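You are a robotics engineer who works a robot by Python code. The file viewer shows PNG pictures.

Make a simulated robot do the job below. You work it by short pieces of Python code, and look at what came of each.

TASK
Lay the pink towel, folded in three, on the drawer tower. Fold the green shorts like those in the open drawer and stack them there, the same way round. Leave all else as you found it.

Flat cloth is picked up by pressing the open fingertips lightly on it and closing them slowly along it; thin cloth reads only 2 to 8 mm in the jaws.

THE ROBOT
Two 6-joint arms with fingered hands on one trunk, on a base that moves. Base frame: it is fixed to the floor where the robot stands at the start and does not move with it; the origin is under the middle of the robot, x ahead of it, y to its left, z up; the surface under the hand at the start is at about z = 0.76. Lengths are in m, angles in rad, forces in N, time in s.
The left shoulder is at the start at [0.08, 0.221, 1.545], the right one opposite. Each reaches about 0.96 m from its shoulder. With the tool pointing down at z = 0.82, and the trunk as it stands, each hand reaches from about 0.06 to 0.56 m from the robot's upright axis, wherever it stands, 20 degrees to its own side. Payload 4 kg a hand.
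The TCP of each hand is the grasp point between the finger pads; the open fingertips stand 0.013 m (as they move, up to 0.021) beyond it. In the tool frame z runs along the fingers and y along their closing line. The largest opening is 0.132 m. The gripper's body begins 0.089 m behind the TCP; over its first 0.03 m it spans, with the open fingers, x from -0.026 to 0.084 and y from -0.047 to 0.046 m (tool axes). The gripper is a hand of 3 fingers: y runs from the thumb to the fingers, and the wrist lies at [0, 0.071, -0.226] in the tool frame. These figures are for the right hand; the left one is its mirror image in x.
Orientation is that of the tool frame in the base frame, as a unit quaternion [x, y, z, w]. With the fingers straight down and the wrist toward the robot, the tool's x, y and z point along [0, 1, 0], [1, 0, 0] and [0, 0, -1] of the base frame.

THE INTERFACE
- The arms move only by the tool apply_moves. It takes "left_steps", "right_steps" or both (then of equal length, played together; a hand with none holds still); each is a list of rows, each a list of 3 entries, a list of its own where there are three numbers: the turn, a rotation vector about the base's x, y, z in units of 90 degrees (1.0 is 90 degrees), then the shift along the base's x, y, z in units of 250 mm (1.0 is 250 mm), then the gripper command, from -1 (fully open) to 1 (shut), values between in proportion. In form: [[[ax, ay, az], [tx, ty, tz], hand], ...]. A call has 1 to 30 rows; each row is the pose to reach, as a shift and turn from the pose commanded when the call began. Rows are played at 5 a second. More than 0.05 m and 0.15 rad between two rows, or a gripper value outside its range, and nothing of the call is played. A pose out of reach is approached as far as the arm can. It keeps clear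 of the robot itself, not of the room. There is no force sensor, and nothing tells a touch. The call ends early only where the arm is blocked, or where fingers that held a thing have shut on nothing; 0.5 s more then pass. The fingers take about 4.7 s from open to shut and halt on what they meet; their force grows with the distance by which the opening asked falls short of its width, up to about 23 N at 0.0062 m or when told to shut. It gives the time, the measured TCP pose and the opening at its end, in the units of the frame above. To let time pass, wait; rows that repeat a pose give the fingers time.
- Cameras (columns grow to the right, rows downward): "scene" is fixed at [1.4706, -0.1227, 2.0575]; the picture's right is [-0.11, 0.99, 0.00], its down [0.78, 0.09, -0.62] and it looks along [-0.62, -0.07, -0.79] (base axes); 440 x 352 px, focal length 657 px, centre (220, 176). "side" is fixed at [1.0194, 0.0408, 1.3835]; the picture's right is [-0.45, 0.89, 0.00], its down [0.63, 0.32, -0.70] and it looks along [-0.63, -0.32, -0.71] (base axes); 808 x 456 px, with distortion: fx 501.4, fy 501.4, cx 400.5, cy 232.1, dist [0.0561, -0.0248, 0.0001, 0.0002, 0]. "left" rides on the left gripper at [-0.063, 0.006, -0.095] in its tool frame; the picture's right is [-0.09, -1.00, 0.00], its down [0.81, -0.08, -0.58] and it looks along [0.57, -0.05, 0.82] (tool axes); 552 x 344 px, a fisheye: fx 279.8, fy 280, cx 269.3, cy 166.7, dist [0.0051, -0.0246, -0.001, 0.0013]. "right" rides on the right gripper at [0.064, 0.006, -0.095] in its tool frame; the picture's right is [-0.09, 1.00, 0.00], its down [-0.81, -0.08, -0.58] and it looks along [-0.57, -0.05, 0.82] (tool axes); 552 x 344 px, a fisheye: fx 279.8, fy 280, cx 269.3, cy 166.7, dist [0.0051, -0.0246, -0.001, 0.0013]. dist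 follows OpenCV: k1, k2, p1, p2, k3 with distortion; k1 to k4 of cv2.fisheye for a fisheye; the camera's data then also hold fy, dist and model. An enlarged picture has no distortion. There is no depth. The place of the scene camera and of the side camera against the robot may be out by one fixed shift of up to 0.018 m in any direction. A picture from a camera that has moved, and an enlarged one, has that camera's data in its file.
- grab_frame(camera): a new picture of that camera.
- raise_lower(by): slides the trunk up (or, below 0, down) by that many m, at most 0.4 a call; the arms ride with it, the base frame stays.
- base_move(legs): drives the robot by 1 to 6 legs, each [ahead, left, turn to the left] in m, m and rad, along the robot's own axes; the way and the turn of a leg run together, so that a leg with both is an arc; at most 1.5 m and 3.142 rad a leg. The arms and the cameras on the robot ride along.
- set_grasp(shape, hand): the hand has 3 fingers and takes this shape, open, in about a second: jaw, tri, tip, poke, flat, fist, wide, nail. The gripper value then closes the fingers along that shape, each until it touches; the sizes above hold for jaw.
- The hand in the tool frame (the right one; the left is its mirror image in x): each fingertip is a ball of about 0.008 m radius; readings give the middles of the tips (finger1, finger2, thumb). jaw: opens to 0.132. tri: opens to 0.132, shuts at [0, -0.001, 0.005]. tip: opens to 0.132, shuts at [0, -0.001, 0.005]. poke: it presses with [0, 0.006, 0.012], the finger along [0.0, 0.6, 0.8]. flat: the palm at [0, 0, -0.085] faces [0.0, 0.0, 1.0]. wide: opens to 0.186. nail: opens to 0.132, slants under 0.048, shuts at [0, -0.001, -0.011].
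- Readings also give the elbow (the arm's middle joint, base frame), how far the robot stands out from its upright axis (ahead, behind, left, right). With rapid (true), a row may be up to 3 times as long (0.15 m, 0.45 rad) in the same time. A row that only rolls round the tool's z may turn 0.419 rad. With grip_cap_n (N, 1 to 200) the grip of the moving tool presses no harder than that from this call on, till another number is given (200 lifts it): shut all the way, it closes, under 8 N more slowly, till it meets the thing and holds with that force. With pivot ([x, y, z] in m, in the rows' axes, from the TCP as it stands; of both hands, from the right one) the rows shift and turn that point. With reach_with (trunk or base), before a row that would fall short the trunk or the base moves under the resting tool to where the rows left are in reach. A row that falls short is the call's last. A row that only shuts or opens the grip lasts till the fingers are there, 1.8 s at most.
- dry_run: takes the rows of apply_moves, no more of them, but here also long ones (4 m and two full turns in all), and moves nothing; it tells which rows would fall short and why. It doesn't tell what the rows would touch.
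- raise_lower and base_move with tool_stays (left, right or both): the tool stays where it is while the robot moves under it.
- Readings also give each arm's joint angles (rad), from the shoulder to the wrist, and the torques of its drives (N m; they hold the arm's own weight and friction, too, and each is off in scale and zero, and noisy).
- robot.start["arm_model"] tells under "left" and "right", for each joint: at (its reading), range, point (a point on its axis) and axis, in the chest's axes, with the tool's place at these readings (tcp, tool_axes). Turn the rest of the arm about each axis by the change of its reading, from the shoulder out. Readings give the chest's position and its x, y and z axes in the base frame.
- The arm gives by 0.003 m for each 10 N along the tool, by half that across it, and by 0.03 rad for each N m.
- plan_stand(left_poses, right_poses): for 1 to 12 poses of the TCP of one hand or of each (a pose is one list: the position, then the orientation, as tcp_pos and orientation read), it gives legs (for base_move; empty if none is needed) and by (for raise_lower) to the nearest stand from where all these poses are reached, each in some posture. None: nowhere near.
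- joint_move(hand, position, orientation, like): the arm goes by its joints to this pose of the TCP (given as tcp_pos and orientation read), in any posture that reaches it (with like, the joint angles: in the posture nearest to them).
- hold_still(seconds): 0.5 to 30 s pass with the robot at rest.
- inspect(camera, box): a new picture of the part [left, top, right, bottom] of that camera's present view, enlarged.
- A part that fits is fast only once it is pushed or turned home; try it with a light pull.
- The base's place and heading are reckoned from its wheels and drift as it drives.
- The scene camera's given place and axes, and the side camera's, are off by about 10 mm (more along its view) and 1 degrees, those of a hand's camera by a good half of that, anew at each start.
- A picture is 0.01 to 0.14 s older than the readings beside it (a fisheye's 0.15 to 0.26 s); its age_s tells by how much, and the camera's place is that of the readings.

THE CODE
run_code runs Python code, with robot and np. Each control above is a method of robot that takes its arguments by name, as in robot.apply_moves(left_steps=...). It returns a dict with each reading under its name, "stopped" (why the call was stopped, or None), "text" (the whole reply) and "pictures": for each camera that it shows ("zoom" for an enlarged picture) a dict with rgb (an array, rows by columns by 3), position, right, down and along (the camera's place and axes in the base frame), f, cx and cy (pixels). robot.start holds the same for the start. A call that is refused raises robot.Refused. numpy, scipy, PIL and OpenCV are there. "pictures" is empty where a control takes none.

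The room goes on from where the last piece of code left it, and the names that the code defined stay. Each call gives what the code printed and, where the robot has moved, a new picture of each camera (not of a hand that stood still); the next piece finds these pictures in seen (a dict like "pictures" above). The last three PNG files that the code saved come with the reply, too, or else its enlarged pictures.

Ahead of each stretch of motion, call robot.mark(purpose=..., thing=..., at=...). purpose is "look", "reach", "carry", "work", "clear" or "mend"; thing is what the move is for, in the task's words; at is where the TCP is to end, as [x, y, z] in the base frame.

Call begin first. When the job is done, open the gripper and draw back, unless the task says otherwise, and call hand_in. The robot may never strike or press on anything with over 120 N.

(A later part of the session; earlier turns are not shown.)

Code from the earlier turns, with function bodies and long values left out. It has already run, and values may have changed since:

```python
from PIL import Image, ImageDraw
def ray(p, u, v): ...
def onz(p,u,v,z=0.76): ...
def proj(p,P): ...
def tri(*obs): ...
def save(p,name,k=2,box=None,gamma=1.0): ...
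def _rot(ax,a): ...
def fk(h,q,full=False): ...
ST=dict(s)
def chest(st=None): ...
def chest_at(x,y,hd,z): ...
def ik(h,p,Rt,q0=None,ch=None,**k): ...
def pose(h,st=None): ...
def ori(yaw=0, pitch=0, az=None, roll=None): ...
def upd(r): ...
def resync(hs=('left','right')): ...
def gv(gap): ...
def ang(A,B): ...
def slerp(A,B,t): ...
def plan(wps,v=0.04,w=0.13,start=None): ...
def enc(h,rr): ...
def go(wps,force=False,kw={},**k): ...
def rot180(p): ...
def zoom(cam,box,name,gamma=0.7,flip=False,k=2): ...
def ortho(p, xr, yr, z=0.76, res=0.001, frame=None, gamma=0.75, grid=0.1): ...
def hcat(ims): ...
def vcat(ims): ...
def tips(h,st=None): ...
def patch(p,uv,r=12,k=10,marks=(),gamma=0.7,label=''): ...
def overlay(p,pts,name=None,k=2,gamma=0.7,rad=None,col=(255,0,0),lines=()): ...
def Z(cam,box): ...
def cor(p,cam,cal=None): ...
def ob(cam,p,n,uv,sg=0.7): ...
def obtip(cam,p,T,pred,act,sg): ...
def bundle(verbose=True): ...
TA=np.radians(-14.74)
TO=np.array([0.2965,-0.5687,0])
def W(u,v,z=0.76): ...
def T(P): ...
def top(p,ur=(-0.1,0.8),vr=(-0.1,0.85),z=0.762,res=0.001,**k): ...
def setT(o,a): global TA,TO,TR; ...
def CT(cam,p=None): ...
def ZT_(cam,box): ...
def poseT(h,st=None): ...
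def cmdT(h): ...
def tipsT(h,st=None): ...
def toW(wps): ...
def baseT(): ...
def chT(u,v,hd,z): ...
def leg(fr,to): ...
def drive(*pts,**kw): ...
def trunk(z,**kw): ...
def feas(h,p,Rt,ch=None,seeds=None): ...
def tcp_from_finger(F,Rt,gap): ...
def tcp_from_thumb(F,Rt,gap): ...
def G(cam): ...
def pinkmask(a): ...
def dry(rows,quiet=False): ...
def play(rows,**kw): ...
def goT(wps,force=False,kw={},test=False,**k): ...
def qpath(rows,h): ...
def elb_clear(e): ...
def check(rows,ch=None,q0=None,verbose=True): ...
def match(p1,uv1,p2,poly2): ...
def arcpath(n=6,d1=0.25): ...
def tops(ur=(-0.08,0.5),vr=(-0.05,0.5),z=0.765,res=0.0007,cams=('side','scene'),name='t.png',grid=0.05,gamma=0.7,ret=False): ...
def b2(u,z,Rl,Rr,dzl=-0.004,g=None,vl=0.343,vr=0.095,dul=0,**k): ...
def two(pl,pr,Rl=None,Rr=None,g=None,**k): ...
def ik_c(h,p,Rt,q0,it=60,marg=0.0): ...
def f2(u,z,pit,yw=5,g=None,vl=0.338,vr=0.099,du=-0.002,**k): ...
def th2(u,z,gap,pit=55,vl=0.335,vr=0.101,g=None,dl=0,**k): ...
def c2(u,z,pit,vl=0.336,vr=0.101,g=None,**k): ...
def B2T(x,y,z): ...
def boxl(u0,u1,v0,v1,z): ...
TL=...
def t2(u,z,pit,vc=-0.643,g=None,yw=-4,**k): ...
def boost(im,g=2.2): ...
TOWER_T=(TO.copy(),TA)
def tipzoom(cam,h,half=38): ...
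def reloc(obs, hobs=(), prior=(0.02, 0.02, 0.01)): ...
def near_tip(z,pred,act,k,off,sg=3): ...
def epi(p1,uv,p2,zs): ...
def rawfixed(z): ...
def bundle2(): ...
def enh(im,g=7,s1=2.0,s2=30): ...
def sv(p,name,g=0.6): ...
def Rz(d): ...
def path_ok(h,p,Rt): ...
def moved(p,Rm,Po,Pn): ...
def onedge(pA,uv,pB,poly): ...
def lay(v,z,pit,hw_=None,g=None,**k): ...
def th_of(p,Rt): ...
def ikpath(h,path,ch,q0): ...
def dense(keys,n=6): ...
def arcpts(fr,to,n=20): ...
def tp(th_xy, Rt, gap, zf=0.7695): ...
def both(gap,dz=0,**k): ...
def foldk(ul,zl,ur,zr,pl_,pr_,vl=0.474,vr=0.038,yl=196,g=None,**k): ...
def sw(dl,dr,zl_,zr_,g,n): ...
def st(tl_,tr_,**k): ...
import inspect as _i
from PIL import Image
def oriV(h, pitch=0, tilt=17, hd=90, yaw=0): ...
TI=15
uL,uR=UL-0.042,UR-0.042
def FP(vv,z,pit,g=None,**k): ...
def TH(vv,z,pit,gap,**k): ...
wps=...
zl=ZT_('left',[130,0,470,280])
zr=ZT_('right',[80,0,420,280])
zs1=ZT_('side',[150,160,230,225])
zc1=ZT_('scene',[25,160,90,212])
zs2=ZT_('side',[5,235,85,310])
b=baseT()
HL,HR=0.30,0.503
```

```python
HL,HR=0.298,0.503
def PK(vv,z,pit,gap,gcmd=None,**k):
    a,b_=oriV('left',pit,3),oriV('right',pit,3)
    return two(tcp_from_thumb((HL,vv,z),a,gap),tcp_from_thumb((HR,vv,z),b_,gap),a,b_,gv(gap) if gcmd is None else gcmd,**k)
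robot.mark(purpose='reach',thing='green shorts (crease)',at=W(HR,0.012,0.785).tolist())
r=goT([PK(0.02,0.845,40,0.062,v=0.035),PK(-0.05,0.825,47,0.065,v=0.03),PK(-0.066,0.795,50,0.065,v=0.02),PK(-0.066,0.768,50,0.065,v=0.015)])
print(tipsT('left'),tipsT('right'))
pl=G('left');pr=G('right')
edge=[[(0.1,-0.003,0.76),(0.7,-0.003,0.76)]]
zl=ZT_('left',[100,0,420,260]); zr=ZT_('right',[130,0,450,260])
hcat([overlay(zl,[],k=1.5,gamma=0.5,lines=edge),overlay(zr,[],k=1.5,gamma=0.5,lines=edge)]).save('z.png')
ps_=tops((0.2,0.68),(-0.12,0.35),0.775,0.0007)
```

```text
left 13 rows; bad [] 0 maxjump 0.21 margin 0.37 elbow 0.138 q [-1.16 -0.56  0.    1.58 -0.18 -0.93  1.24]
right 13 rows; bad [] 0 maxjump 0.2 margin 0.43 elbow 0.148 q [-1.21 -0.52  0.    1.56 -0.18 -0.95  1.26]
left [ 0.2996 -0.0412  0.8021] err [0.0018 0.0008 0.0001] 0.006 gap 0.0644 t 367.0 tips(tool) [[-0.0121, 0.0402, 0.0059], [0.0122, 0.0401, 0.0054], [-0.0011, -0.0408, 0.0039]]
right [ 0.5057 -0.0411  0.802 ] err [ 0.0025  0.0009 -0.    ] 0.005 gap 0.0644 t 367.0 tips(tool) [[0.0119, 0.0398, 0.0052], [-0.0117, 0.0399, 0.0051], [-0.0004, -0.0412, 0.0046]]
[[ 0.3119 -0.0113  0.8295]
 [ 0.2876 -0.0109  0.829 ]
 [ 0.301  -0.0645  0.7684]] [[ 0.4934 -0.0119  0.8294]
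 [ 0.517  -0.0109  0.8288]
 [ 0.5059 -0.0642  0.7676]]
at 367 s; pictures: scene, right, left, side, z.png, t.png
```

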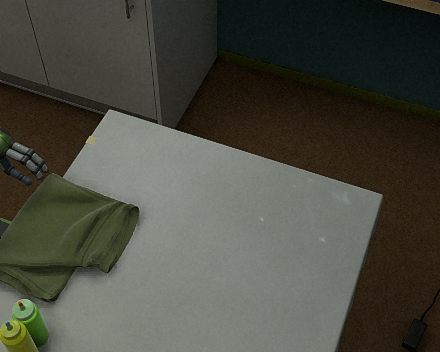

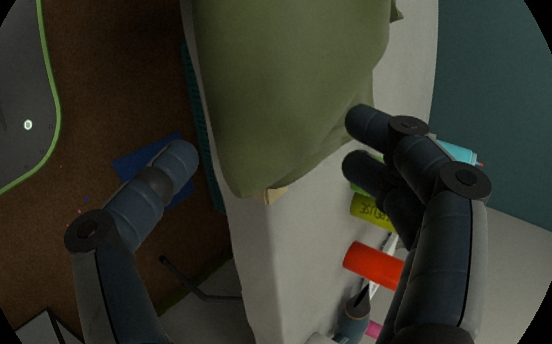

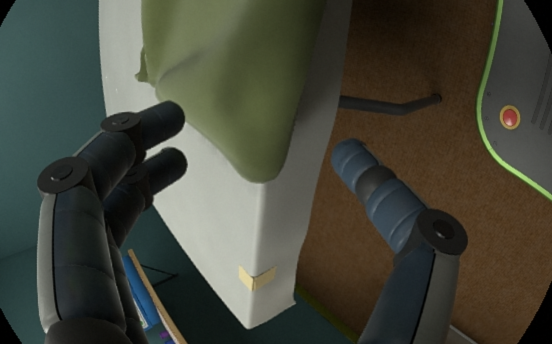

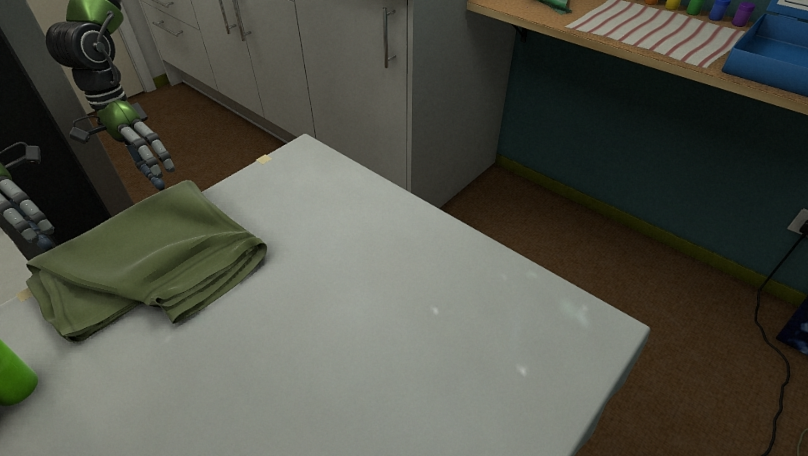

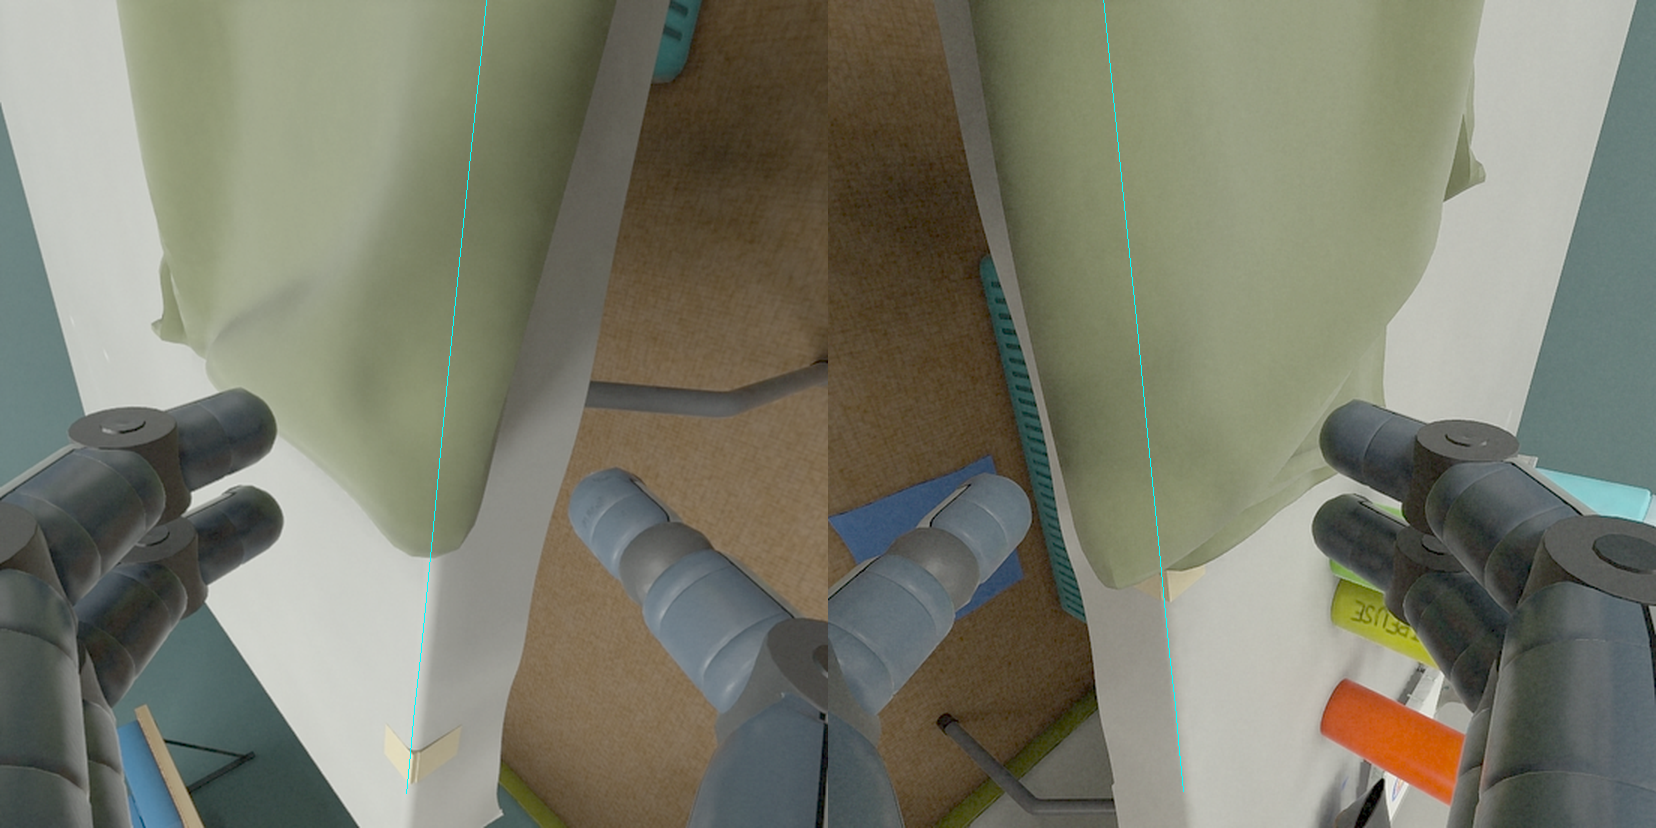

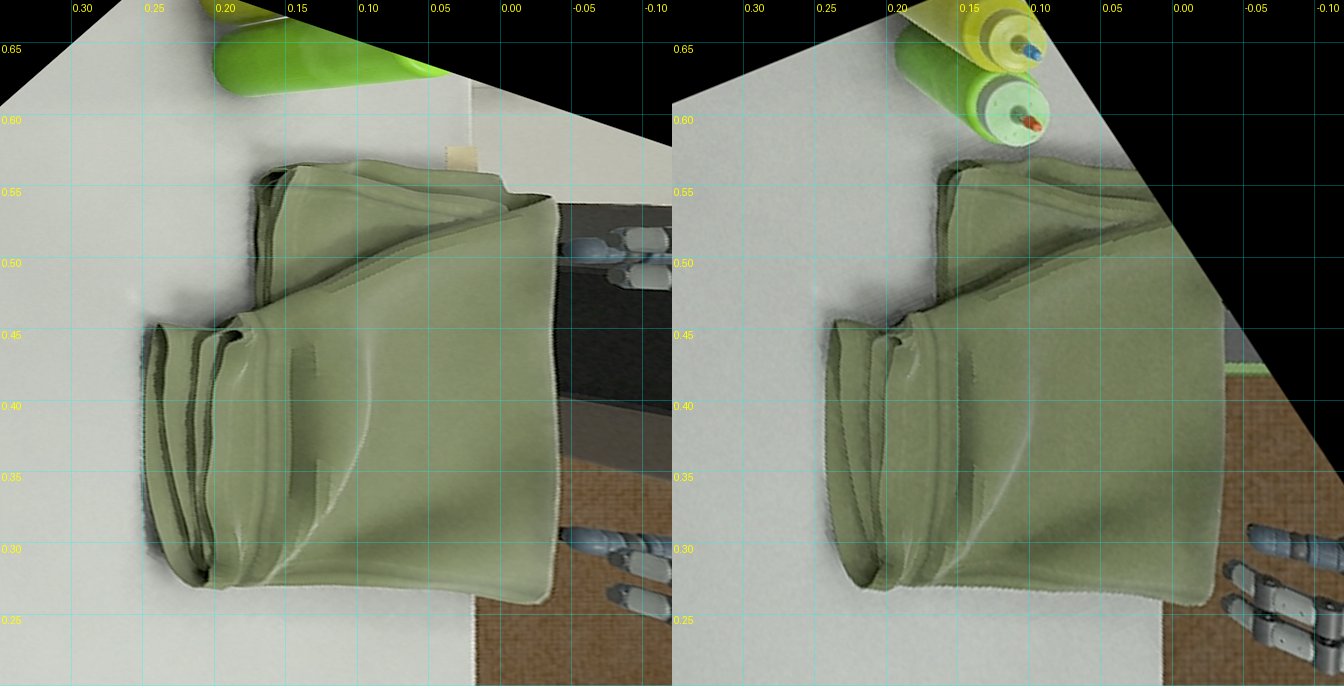

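```python
import matplotlib
```

```text
Traceback (most recent call last):
  File "code184", line 2, in <module>
    import matplotlib
ModuleNotFoundError: No module named 'matplotlib'
at 367 s; pictures: none, as the robot has not moved
```

```python
def vzplot(lines,pts=(),vr=(-0.09,0.06),zr=(0.72,0.84),s=6000,name='vz.png'):
    im=Image.new('RGB',(int((vr[1]-vr[0])*s),int((zr[1]-zr[0])*s)),'white'); d=ImageDraw.Draw(im)
    f=lambda v,z:((v-vr[0])*s,(zr[1]-z)*s)
    for v in np.arange(np.ceil(vr[0]*100),vr[1]*100)/100: d.line([f(v,zr[0]),f(v,zr[1])],fill=(225,225,225)); d.text(f(v,zr[1]),f'{v:.2f}',fill=0)
    for z in np.arange(np.ceil(zr[0]*100),zr[1]*100)/100: d.line([f(vr[0],z),f(vr[1],z)],fill=(225,225,225)); d.text(f(vr[0],z),f'{z:.2f}',fill=0)
    d.line([f(-0.003,0.72),f(-0.003,0.76),f(0.06,0.76)],fill=0,width=2)
    for (o,dd),c in lines:
        a=o; b_=o+dd*2; d.line([f(a[1],a[2]),f(b_[1],b_[2])],fill=c)
    for P in pts: x,y=f(P[1],P[2]); d.ellipse([x-48,y-48,x+48,y+48],outline=(0,0,255))
    im.save(name)
L=[]
for x,y in [(555,215),(505,410),(483,505)]: L.append((ray(zl,x/1.5,y/1.5),(255,0,0)))
for x,y in [(172,150),(212,400),(238,510)]: L.append((ray(zr,x/1.5,y/1.5),(0,160,0)))
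for o_d,c in L:
    o,dd=o_d; t=(-0.025-o[1])/dd[1]; print((o+dd*t).round(3))
gs=G('side');gc=G('scene')
for u_,v_ in [(0.30,-0.035),(0.40,-0.037),(0.50,-0.039)]:
    P=np.array([u_,v_,0.775]); o=gs['position']; L.append(((o,(P-o)/np.linalg.norm(P-o)),(200,0,200)))
for u_,v_ in [(0.30,-0.032),(0.40,-0.037),(0.46,-0.037)]:
    P=np.array([u_,v_,0.775]); o=gc['position']; L.append(((o,(P-o)/np.linalg.norm(P-o)),(0,150,200)))
vzplot(L,tipsT('left'))
```

```text
[ 0.355 -0.025  0.751]
[ 0.307 -0.025  0.758]
[ 0.278 -0.025  0.761]
[ 0.436 -0.025  0.743]
[ 0.496 -0.025  0.739]
[ 0.534 -0.025  0.74 ]
at 367 s; pictures: vz.png
```

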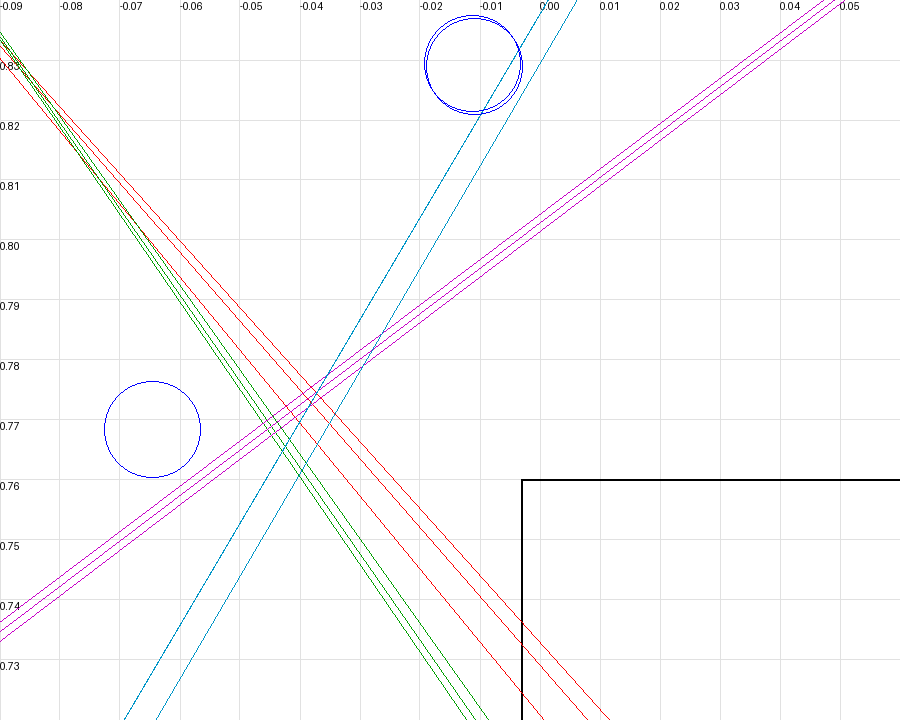

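```python
r=goT([PK(-0.060,0.745,50,0.065,v=0.015),PK(-0.045,0.740,50,0.065,n=1),PK(-0.024,0.742,52,0.065,v=0.012),PK(-0.020,0.757,53,0.062,n=2),PK(-0.019,0.778,55,0.056,v=0.011),PK(-0.017,0.780,55,0.054,n=1),PK(0.006,0.780,57,0.046,v=0.008)])
print(tipsT('left'),tipsT('right'))
zl=ZT_('left',[100,0,420,260]); zr=ZT_('right',[130,0,450,260])
hcat([overlay(zl,[],k=1.5,gamma=0.5,lines=edge),overlay(zr,[],k=1.5,gamma=0.5,lines=edge)]).save('z.png')
hcat([overlay(ZT_('side',[0,130,300,380]),[],k=1.3,gamma=0.6),overlay(ZT_('scene',[0,140,175,320]),[],k=1.7,gamma=0.6)]).save('s.png')
```

```text
left 13 rows; bad [] 0 maxjump 0.12 margin 0.62 elbow 0.213 q [-0.86 -0.49  0.    1.51 -0.27 -0.82  1.  ]
right 13 rows; bad [] 0 maxjump 0.11 margin 0.66 elbow 0.209 q [-0.94 -0.46  0.    1.49 -0.28 -0.85  1.06]
left [0.3    0.0212 0.8088] err [0.0022 0.0007 0.0001] 0.004 gap 0.0465 t 370.1 tips(tool) [[-0.0121, 0.0302, 0.0055], [0.0122, 0.0308, 0.0049], [0.0001, -0.0327, 0.0048]]
right [0.5058 0.0213 0.8085] err [ 0.0026  0.0008 -0.0002] 0.004 gap 0.0459 t 370.1 tips(tool) [[0.0116, 0.0311, 0.0055], [-0.0115, 0.0309, 0.0056], [-0.0002, -0.0325, 0.0054]]
[[0.3125 0.0418 0.8314]
 [0.2882 0.0427 0.8316]
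 [0.3001 0.0074 0.7788]] [[0.4939 0.0423 0.8319]
 [0.5169 0.0434 0.831 ]
 [0.5057 0.0081 0.7783]]
at 370 s; pictures: scene, right, left, side, z.png, s.png
```

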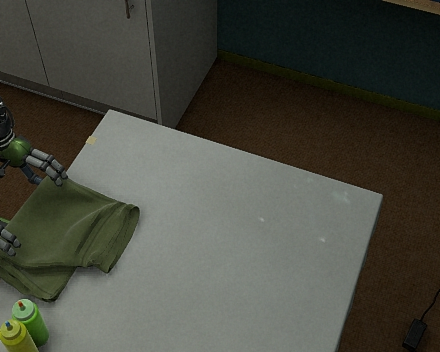

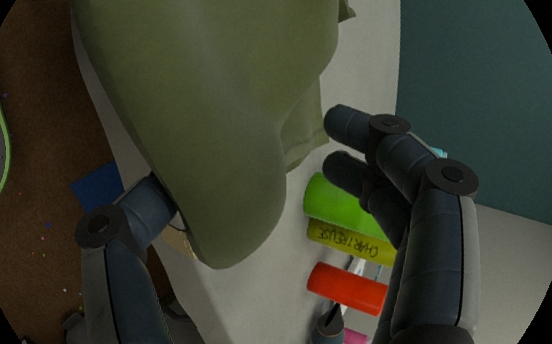

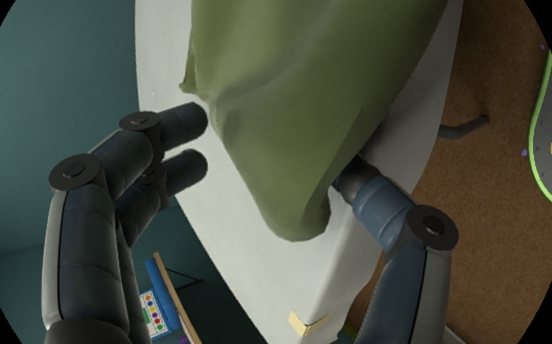

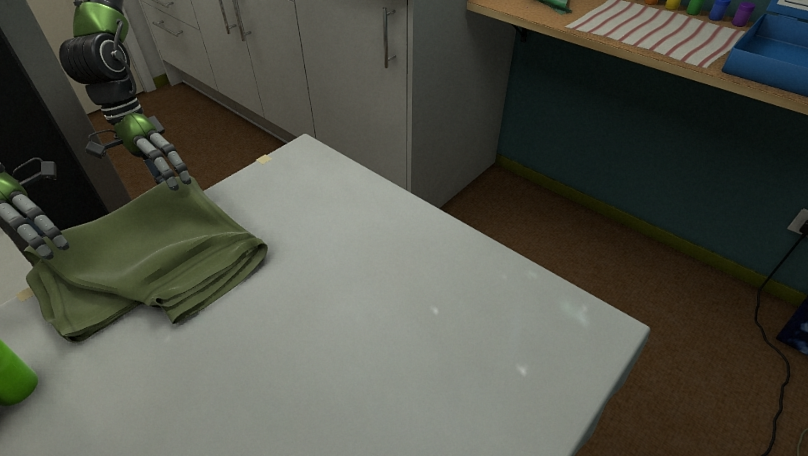

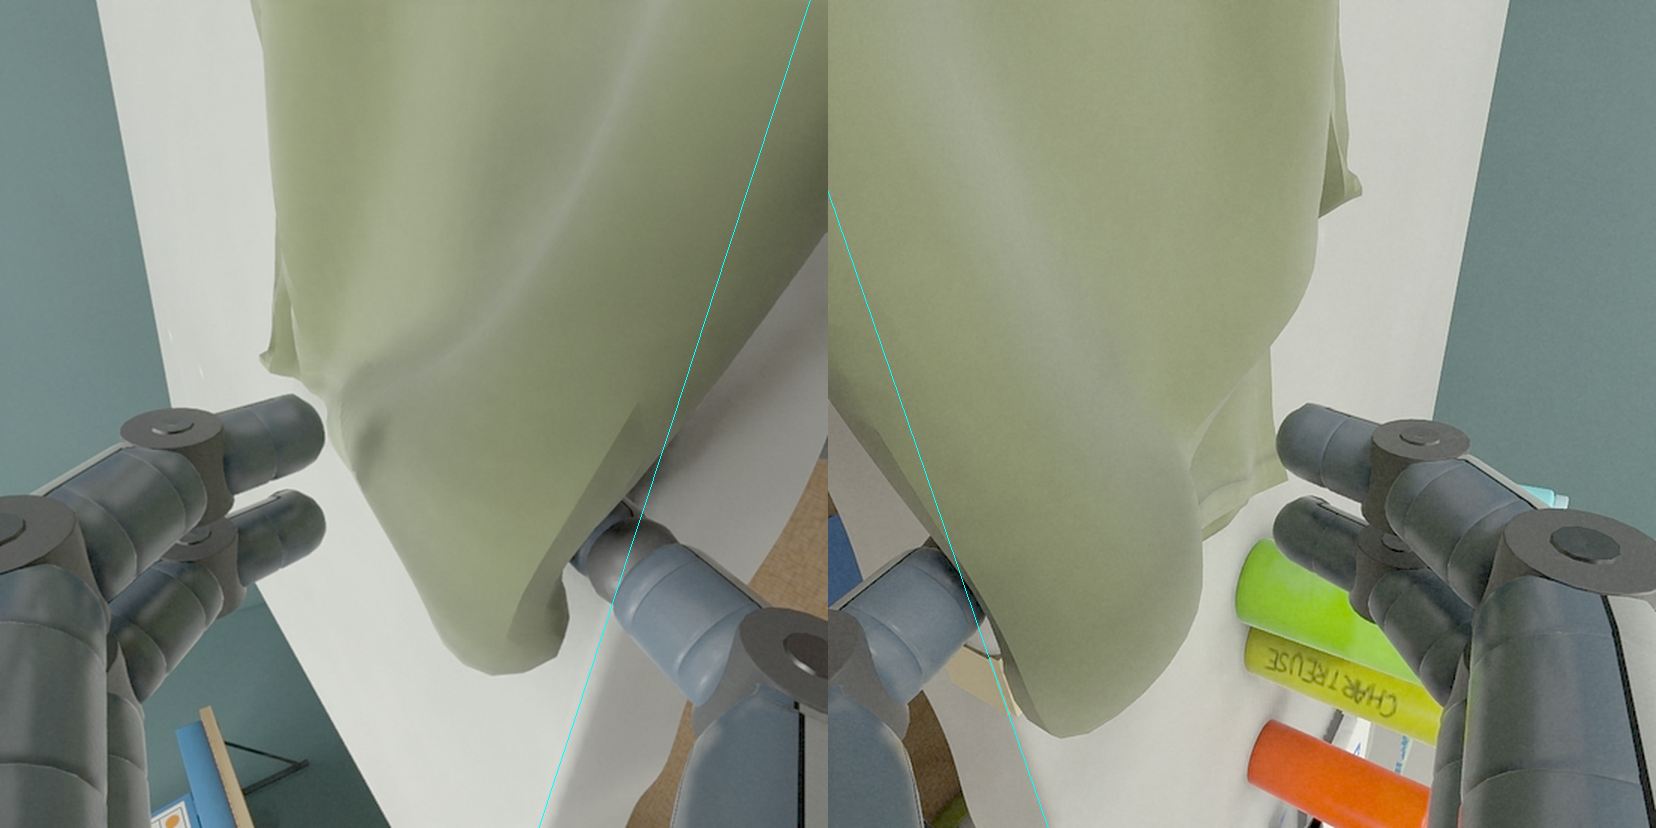

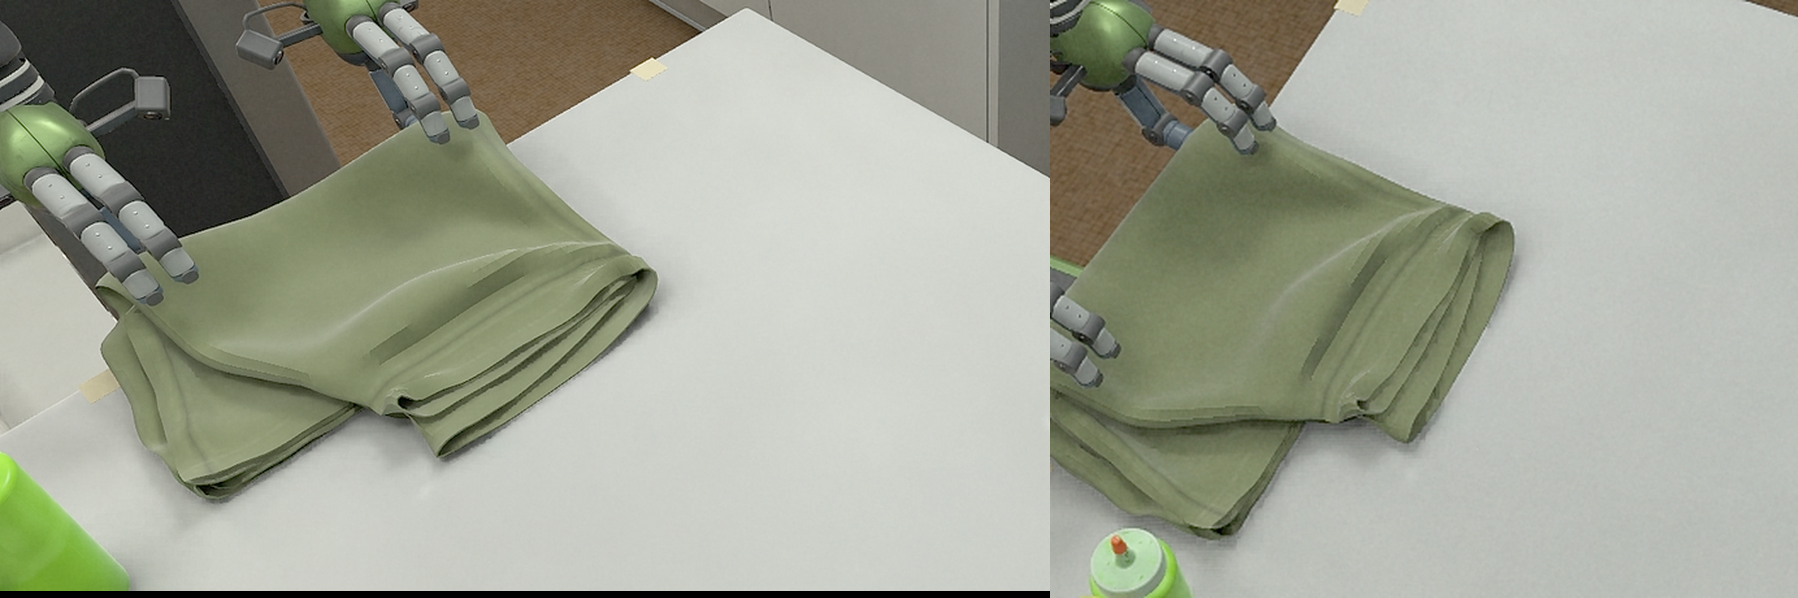

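```python
def PK2(vl,vr,z,pit,gap,gcmd=None,**k):
    a,b_=oriV('left',pit,3),oriV('right',pit,3)
    return two(tcp_from_thumb((HL,vl,z),a,gap),tcp_from_thumb((HR,vr,z),b_,gap),a,b_,gv(gap) if gcmd is None else gcmd,**k)
wps=[PK2(0.010,0.008,0.780,58,0.041,n=1),PK2(0.014,0.010,0.780,59,0.036,n=1),PK2(0.015,0.010,0.781,60,0.031,n=1),PK2(0.015,0.010,0.782,60,0.012,n=4),PK2(0.015,0.010,0.783,60,0.008,1.0,n=3),PK2(0.015,0.010,0.783,60,0.008,1.0,n=2)]
r=goT(wps)
print(tipsT('left'),tipsT('right'))
zl=ZT_('left',[100,0,420,280]); zr=ZT_('right',[130,0,450,280])
hcat([overlay(zl,[],k=1.5,gamma=0.5),overlay(zr,[],k=1.5,gamma=0.5)]).save('z.png')
hcat([overlay(ZT_('side',[0,130,300,380]),[],k=1.3,gamma=0.6),overlay(ZT_('scene',[0,140,175,320]),[],k=1.7,gamma=0.6)]).save('s.png')
```

```text
left 12 rows; bad [] 0 maxjump 0.05 margin 0.66 elbow 0.214 q [-0.93 -0.47  0.    1.42 -0.38 -0.75  1.15]
right 12 rows; bad [] 0 maxjump 0.05 margin 0.7 elbow 0.213 q [-1.04 -0.44  0.    1.41 -0.39 -0.79  1.24]
left [0.3001 0.0192 0.7958] err [ 0.0023  0.0007 -0.0002] 0.004 gap 0.0178 t 373.5 tips(tool) [[-0.0119, 0.0096, 0.0029], [0.0118, 0.0111, 0.0026], [0.0002, -0.011, 0.0003]]
right [0.5057 0.0141 0.7956] err [ 0.0025  0.0007 -0.0004] 0.004 gap 0.0139 t 373.5 tips(tool) [[0.0127, 0.01, 0.0029], [-0.0123, 0.0104, 0.0035], [0.0, -0.0103, 0.0011]]
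[[0.3122 0.026  0.8029]
 [0.2885 0.0275 0.8038]
 [0.2999 0.0139 0.7861]] [[0.4929 0.021  0.8032]
 [0.5178 0.023  0.8025]
 [0.5056 0.01   0.7861]]
at 374 s; pictures: scene, right, left, side, z.png, s.png
```

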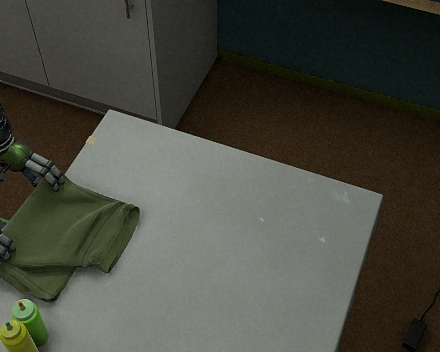

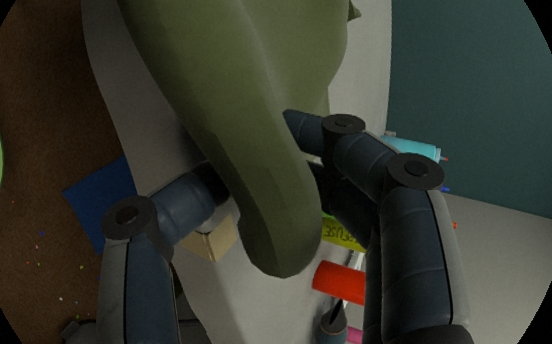

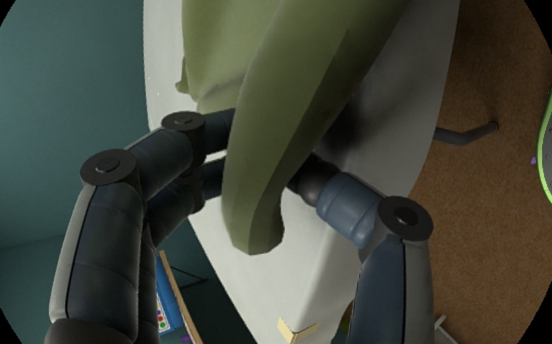

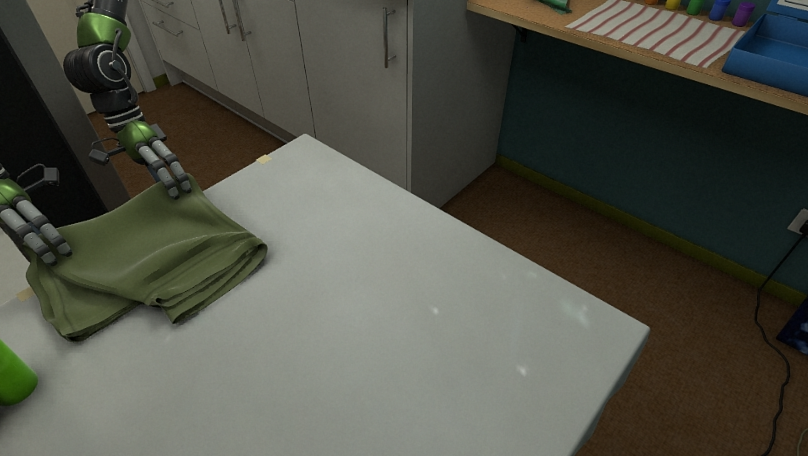

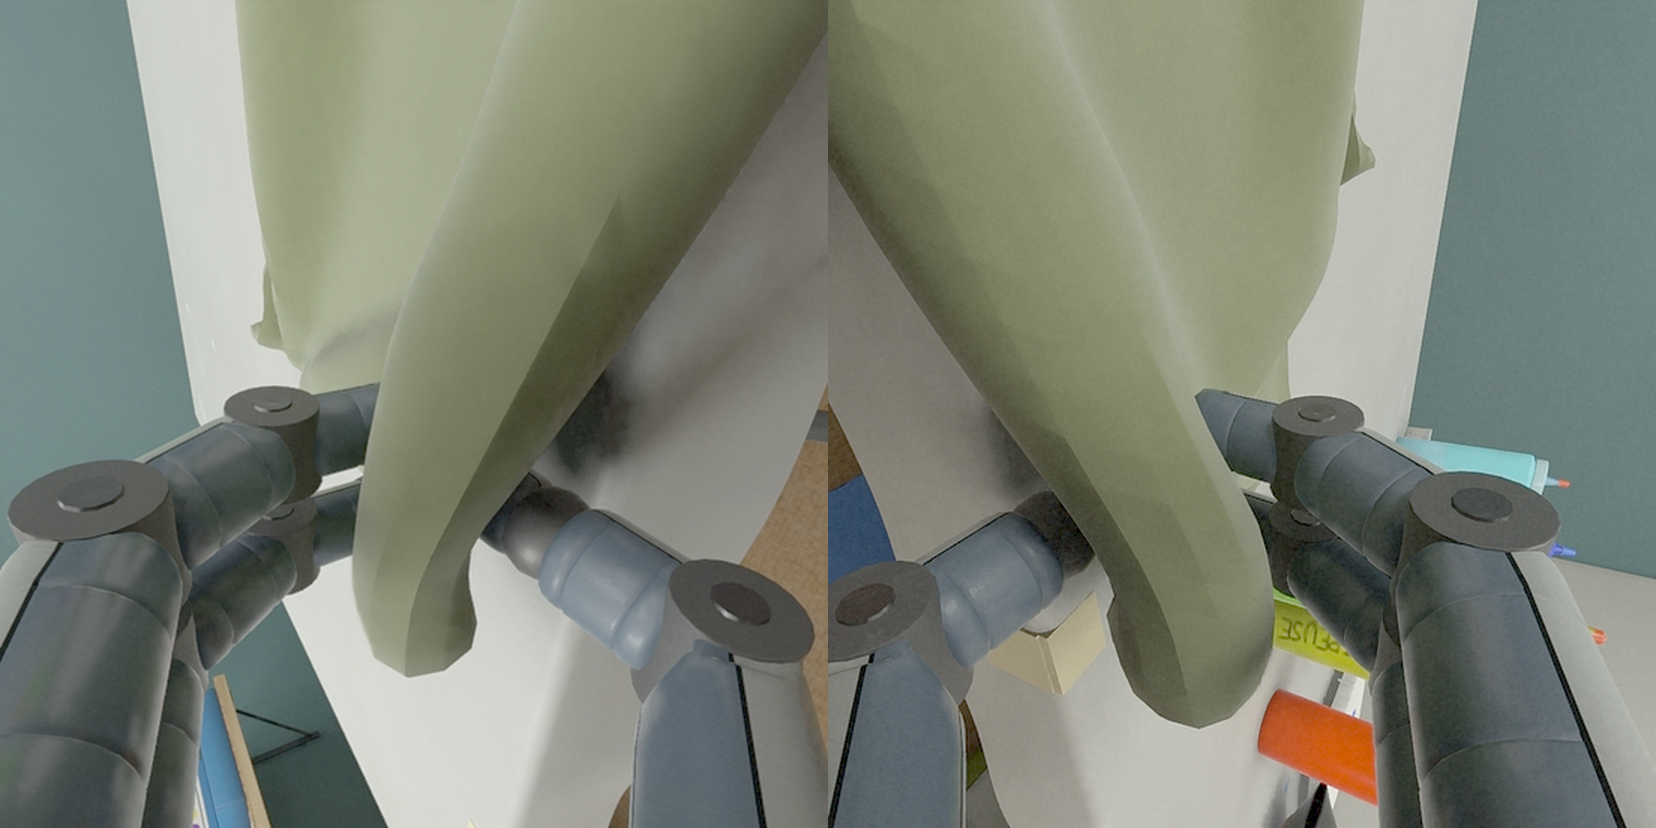

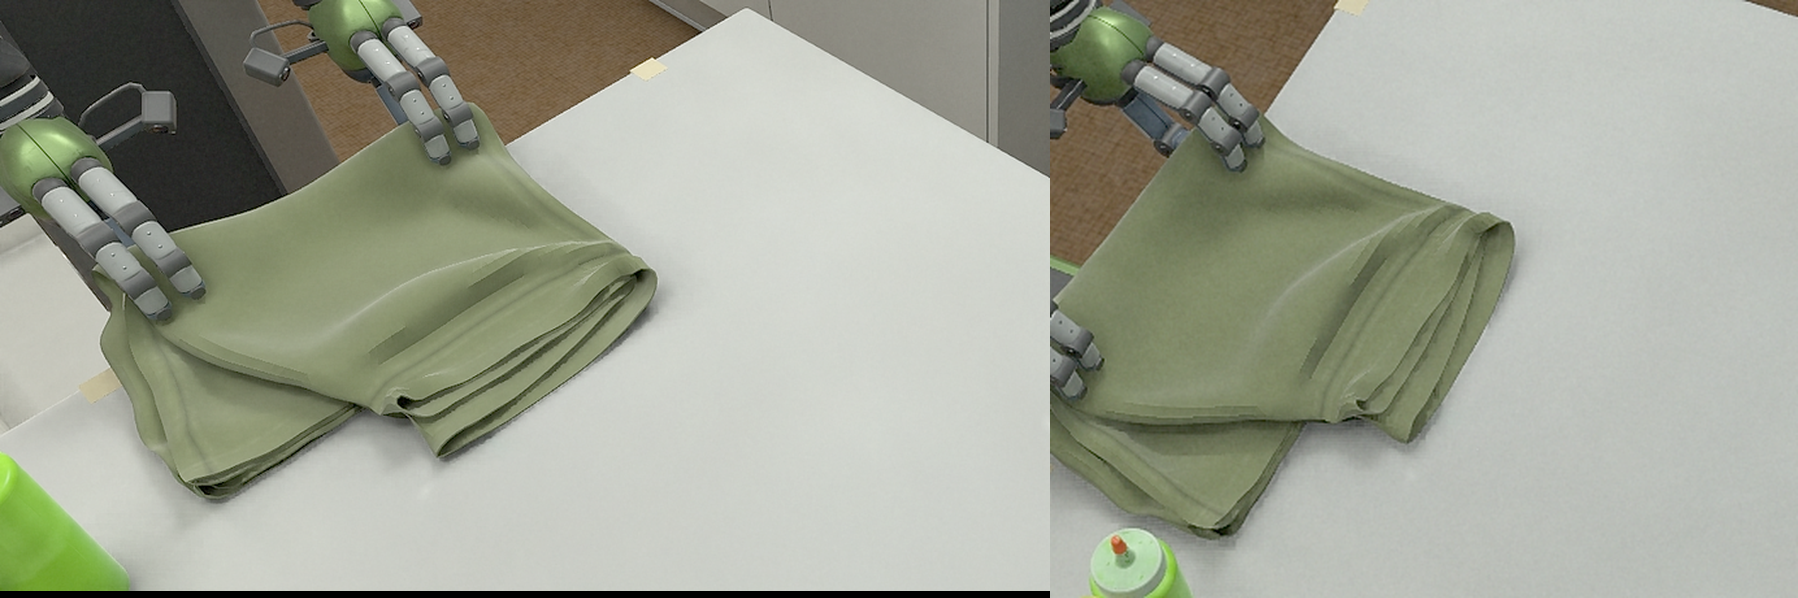

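```python
def HP(vv,z,pit,**k): return two((HL,vv+0.002,z),(HR,vv-0.002,z),oriV('left',pit,3),oriV('right',pit,3),**k)
robot.mark(purpose='carry',thing='green shorts',at=W(0.95,-0.735,0.505).tolist())
r=goT([HP(0.022,0.815,58,v=0.012),HP(0.05,0.89,53,v=0.022),HP(0.06,0.97,50,v=0.022),HP(0.045,1.03,50,v=0.02),HP(0.02,1.055,50,v=0.012)])
hcat([overlay(ZT_('side',[0,0,300,330]),[],k=1.3,gamma=0.6),overlay(ZT_('scene',[0,80,175,300]),[],k=1.7,gamma=0.6)]).save('s.png')
print(ST['trunk travel left (down, up)'])
```

```text
left 17 rows; bad [] 0 maxjump 0.11 margin 0.16 elbow 0.193 q [-0.73 -0.65  0.    2.41 -0.09 -1.6   0.69]
right 17 rows; bad [] 0 maxjump 0.11 margin 0.18 elbow 0.196 q [-0.83 -0.62  0.    2.39 -0.1  -1.63  0.77]
left [0.2997 0.0232 1.0549] err [ 0.0017  0.0012 -0.0001] 0.003 gap 0.0175 t 377.5 tips(tool) [[-0.0119, 0.0096, 0.0029], [0.0118, 0.0111, 0.0026], [-0.0003, -0.0109, 0.0012]]
right [0.5056 0.019  1.0547] err [ 0.0026  0.001  -0.0003] 0.003 gap 0.0135 t 377.5 tips(tool) [[0.0127, 0.01, 0.0029], [-0.0123, 0.0104, 0.0035], [0.0, -0.0103, 0.0011]]
[-0.803, 0.037]
at 378 s; pictures: scene, right, left, side, s.png
```

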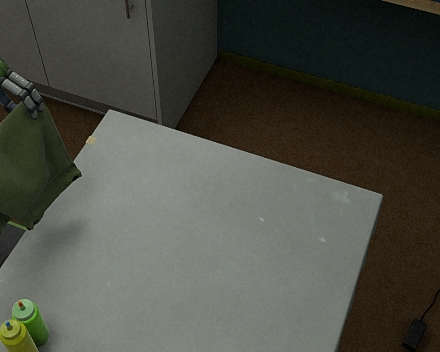

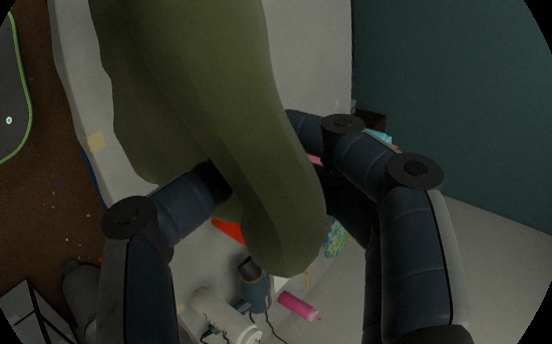

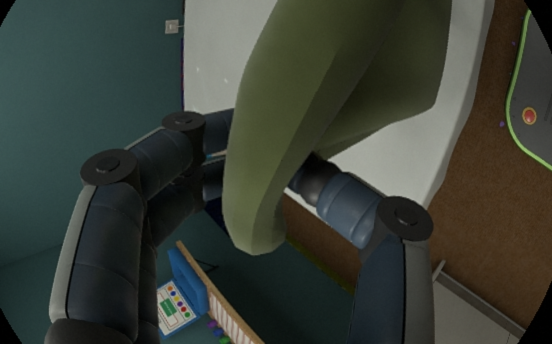

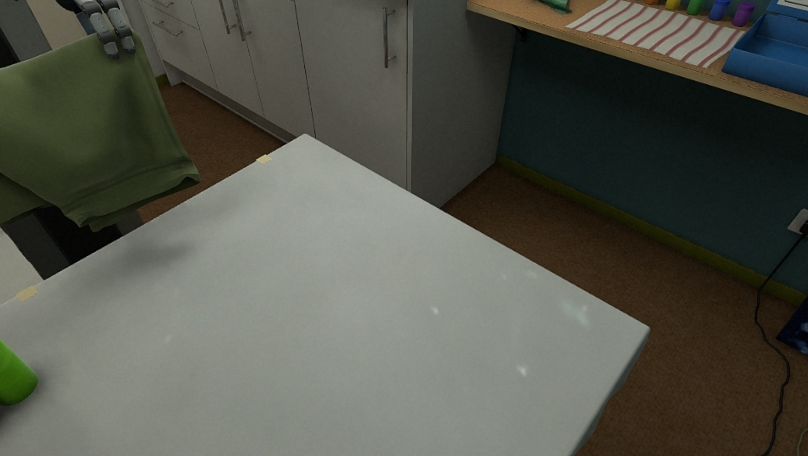

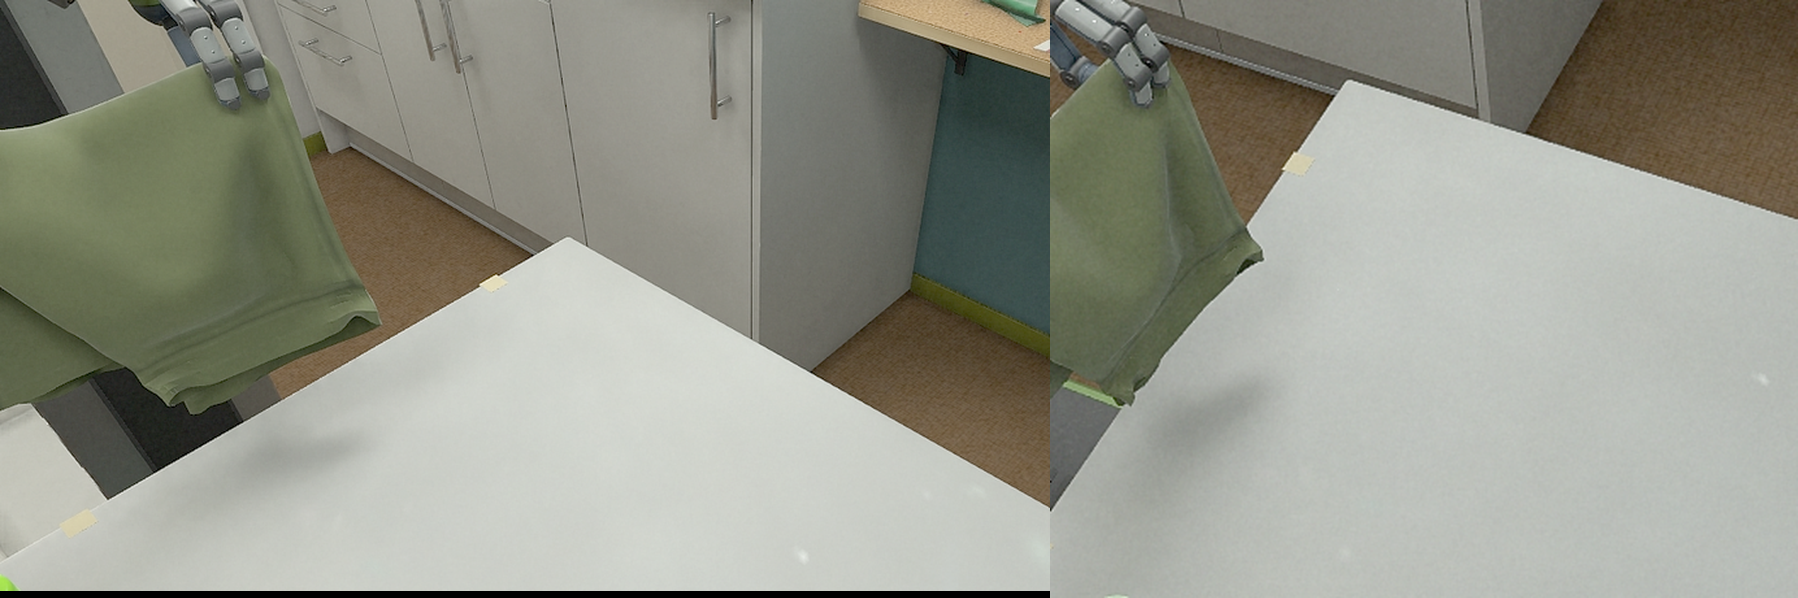

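```python
za=ZT_('side',[0,0,300,330]); zb=ZT_('scene',[0,80,175,300])
print('waist left',tri((za,380/1.3,323/1.3),(zb,213/1.7,259/1.7)))
print('waist right',tri((za,192/1.3,414/1.3),(zb,81/1.7,404/1.7)))
print('waist right top layer',tri((za,170/1.3,404/1.3),(zb,66/1.7,402/1.7)))
pl=G('left');pr=G('right')
print('hem inner corner ray', [ (lambda o,d:(o+d*(zz-o[2])/d[2]).round(3))(*ray(pl,436,104)) for zz in (0.88,0.90,0.92)])
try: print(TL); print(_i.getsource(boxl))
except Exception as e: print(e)
print(TOWER_T, TO, TA)
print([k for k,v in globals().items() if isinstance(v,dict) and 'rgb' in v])
```

```text
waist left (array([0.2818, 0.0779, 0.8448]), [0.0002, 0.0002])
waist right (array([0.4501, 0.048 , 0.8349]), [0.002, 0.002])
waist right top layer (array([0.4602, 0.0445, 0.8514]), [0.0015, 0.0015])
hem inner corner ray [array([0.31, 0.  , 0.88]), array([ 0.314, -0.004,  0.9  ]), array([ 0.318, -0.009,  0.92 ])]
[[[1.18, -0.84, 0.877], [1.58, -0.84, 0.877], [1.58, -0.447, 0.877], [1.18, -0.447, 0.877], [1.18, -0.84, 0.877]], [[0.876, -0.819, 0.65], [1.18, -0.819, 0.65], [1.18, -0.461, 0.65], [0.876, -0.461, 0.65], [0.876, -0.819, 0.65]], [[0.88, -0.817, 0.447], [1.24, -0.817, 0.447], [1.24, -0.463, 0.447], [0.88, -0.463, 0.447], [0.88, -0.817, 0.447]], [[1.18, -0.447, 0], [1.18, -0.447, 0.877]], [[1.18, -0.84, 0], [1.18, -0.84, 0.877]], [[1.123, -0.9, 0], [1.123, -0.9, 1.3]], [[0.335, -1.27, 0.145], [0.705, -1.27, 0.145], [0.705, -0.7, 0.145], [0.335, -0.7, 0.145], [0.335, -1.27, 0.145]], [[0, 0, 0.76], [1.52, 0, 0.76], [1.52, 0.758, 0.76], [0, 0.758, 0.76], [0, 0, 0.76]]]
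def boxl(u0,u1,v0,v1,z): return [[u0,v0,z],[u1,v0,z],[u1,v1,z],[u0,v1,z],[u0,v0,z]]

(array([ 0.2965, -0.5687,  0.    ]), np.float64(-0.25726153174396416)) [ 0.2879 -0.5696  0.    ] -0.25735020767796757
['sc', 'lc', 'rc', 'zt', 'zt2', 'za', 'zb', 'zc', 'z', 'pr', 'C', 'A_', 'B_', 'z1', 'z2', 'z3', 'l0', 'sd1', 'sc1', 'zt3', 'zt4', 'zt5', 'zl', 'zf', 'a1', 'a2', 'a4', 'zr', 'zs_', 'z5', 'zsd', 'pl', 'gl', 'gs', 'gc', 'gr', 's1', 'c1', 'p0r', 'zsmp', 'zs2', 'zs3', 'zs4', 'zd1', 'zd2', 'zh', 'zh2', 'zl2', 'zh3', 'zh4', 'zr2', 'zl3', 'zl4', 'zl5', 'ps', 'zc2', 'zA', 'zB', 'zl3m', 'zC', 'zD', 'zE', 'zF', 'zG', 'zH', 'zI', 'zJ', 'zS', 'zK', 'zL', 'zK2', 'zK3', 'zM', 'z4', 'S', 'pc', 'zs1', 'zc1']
at 382 s; pictures: 685_zoom.png, 686_zoom.png
```

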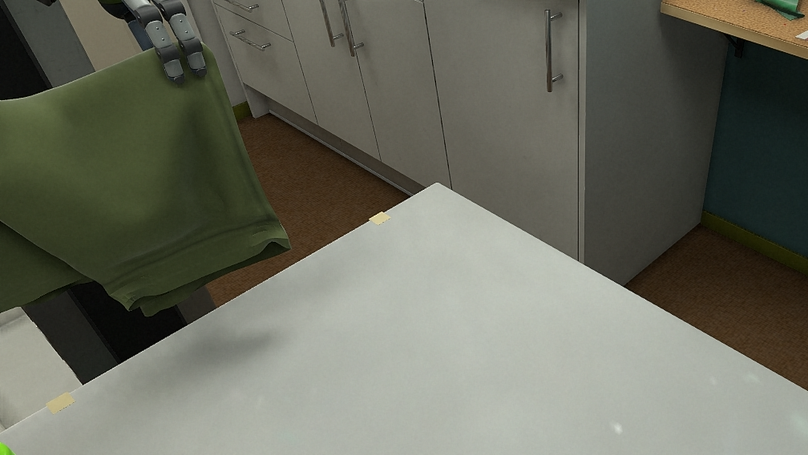

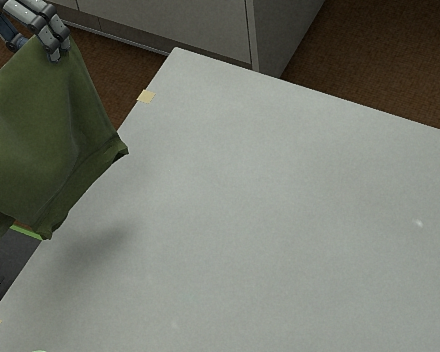

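```python
ims=[]
for nme in ['p0r','zsmp','zd1','zd2','zs3','zs4']:
    p=globals()[nme]; print(nme,p['rgb'].shape,np.round(p['position'],3),np.round(p['along'],2))
    ims.append(overlay(p,[],k=640/p['rgb'].shape[1],gamma=0.6))
hcat(ims[:3]).save('a.png'); hcat(ims[3:]).save('b.png')
```

```text
p0r (344, 552, 3) [0.094 0.196 0.976] [ 0.1  -0.57 -0.82]
zsmp (552, 552, 3) [ 1.044 -0.554  1.156] [ 0.37 -0.71 -0.6 ]
zd1 (552, 552, 3) [ 1.1   -0.642  1.144] [ 0.5  -0.61 -0.62]
zd2 (552, 552, 3) [ 1.111 -0.577  1.141] [ 0.63  0.45 -0.63]
zs3 (552, 552, 3) [ 1.044 -0.554  1.156] [ 0.37 -0.71 -0.6 ]
zs4 (552, 552, 3) [ 1.071 -0.449  1.154] [ 0.67  0.4  -0.62]
at 382 s; pictures: a.png, b.png
```

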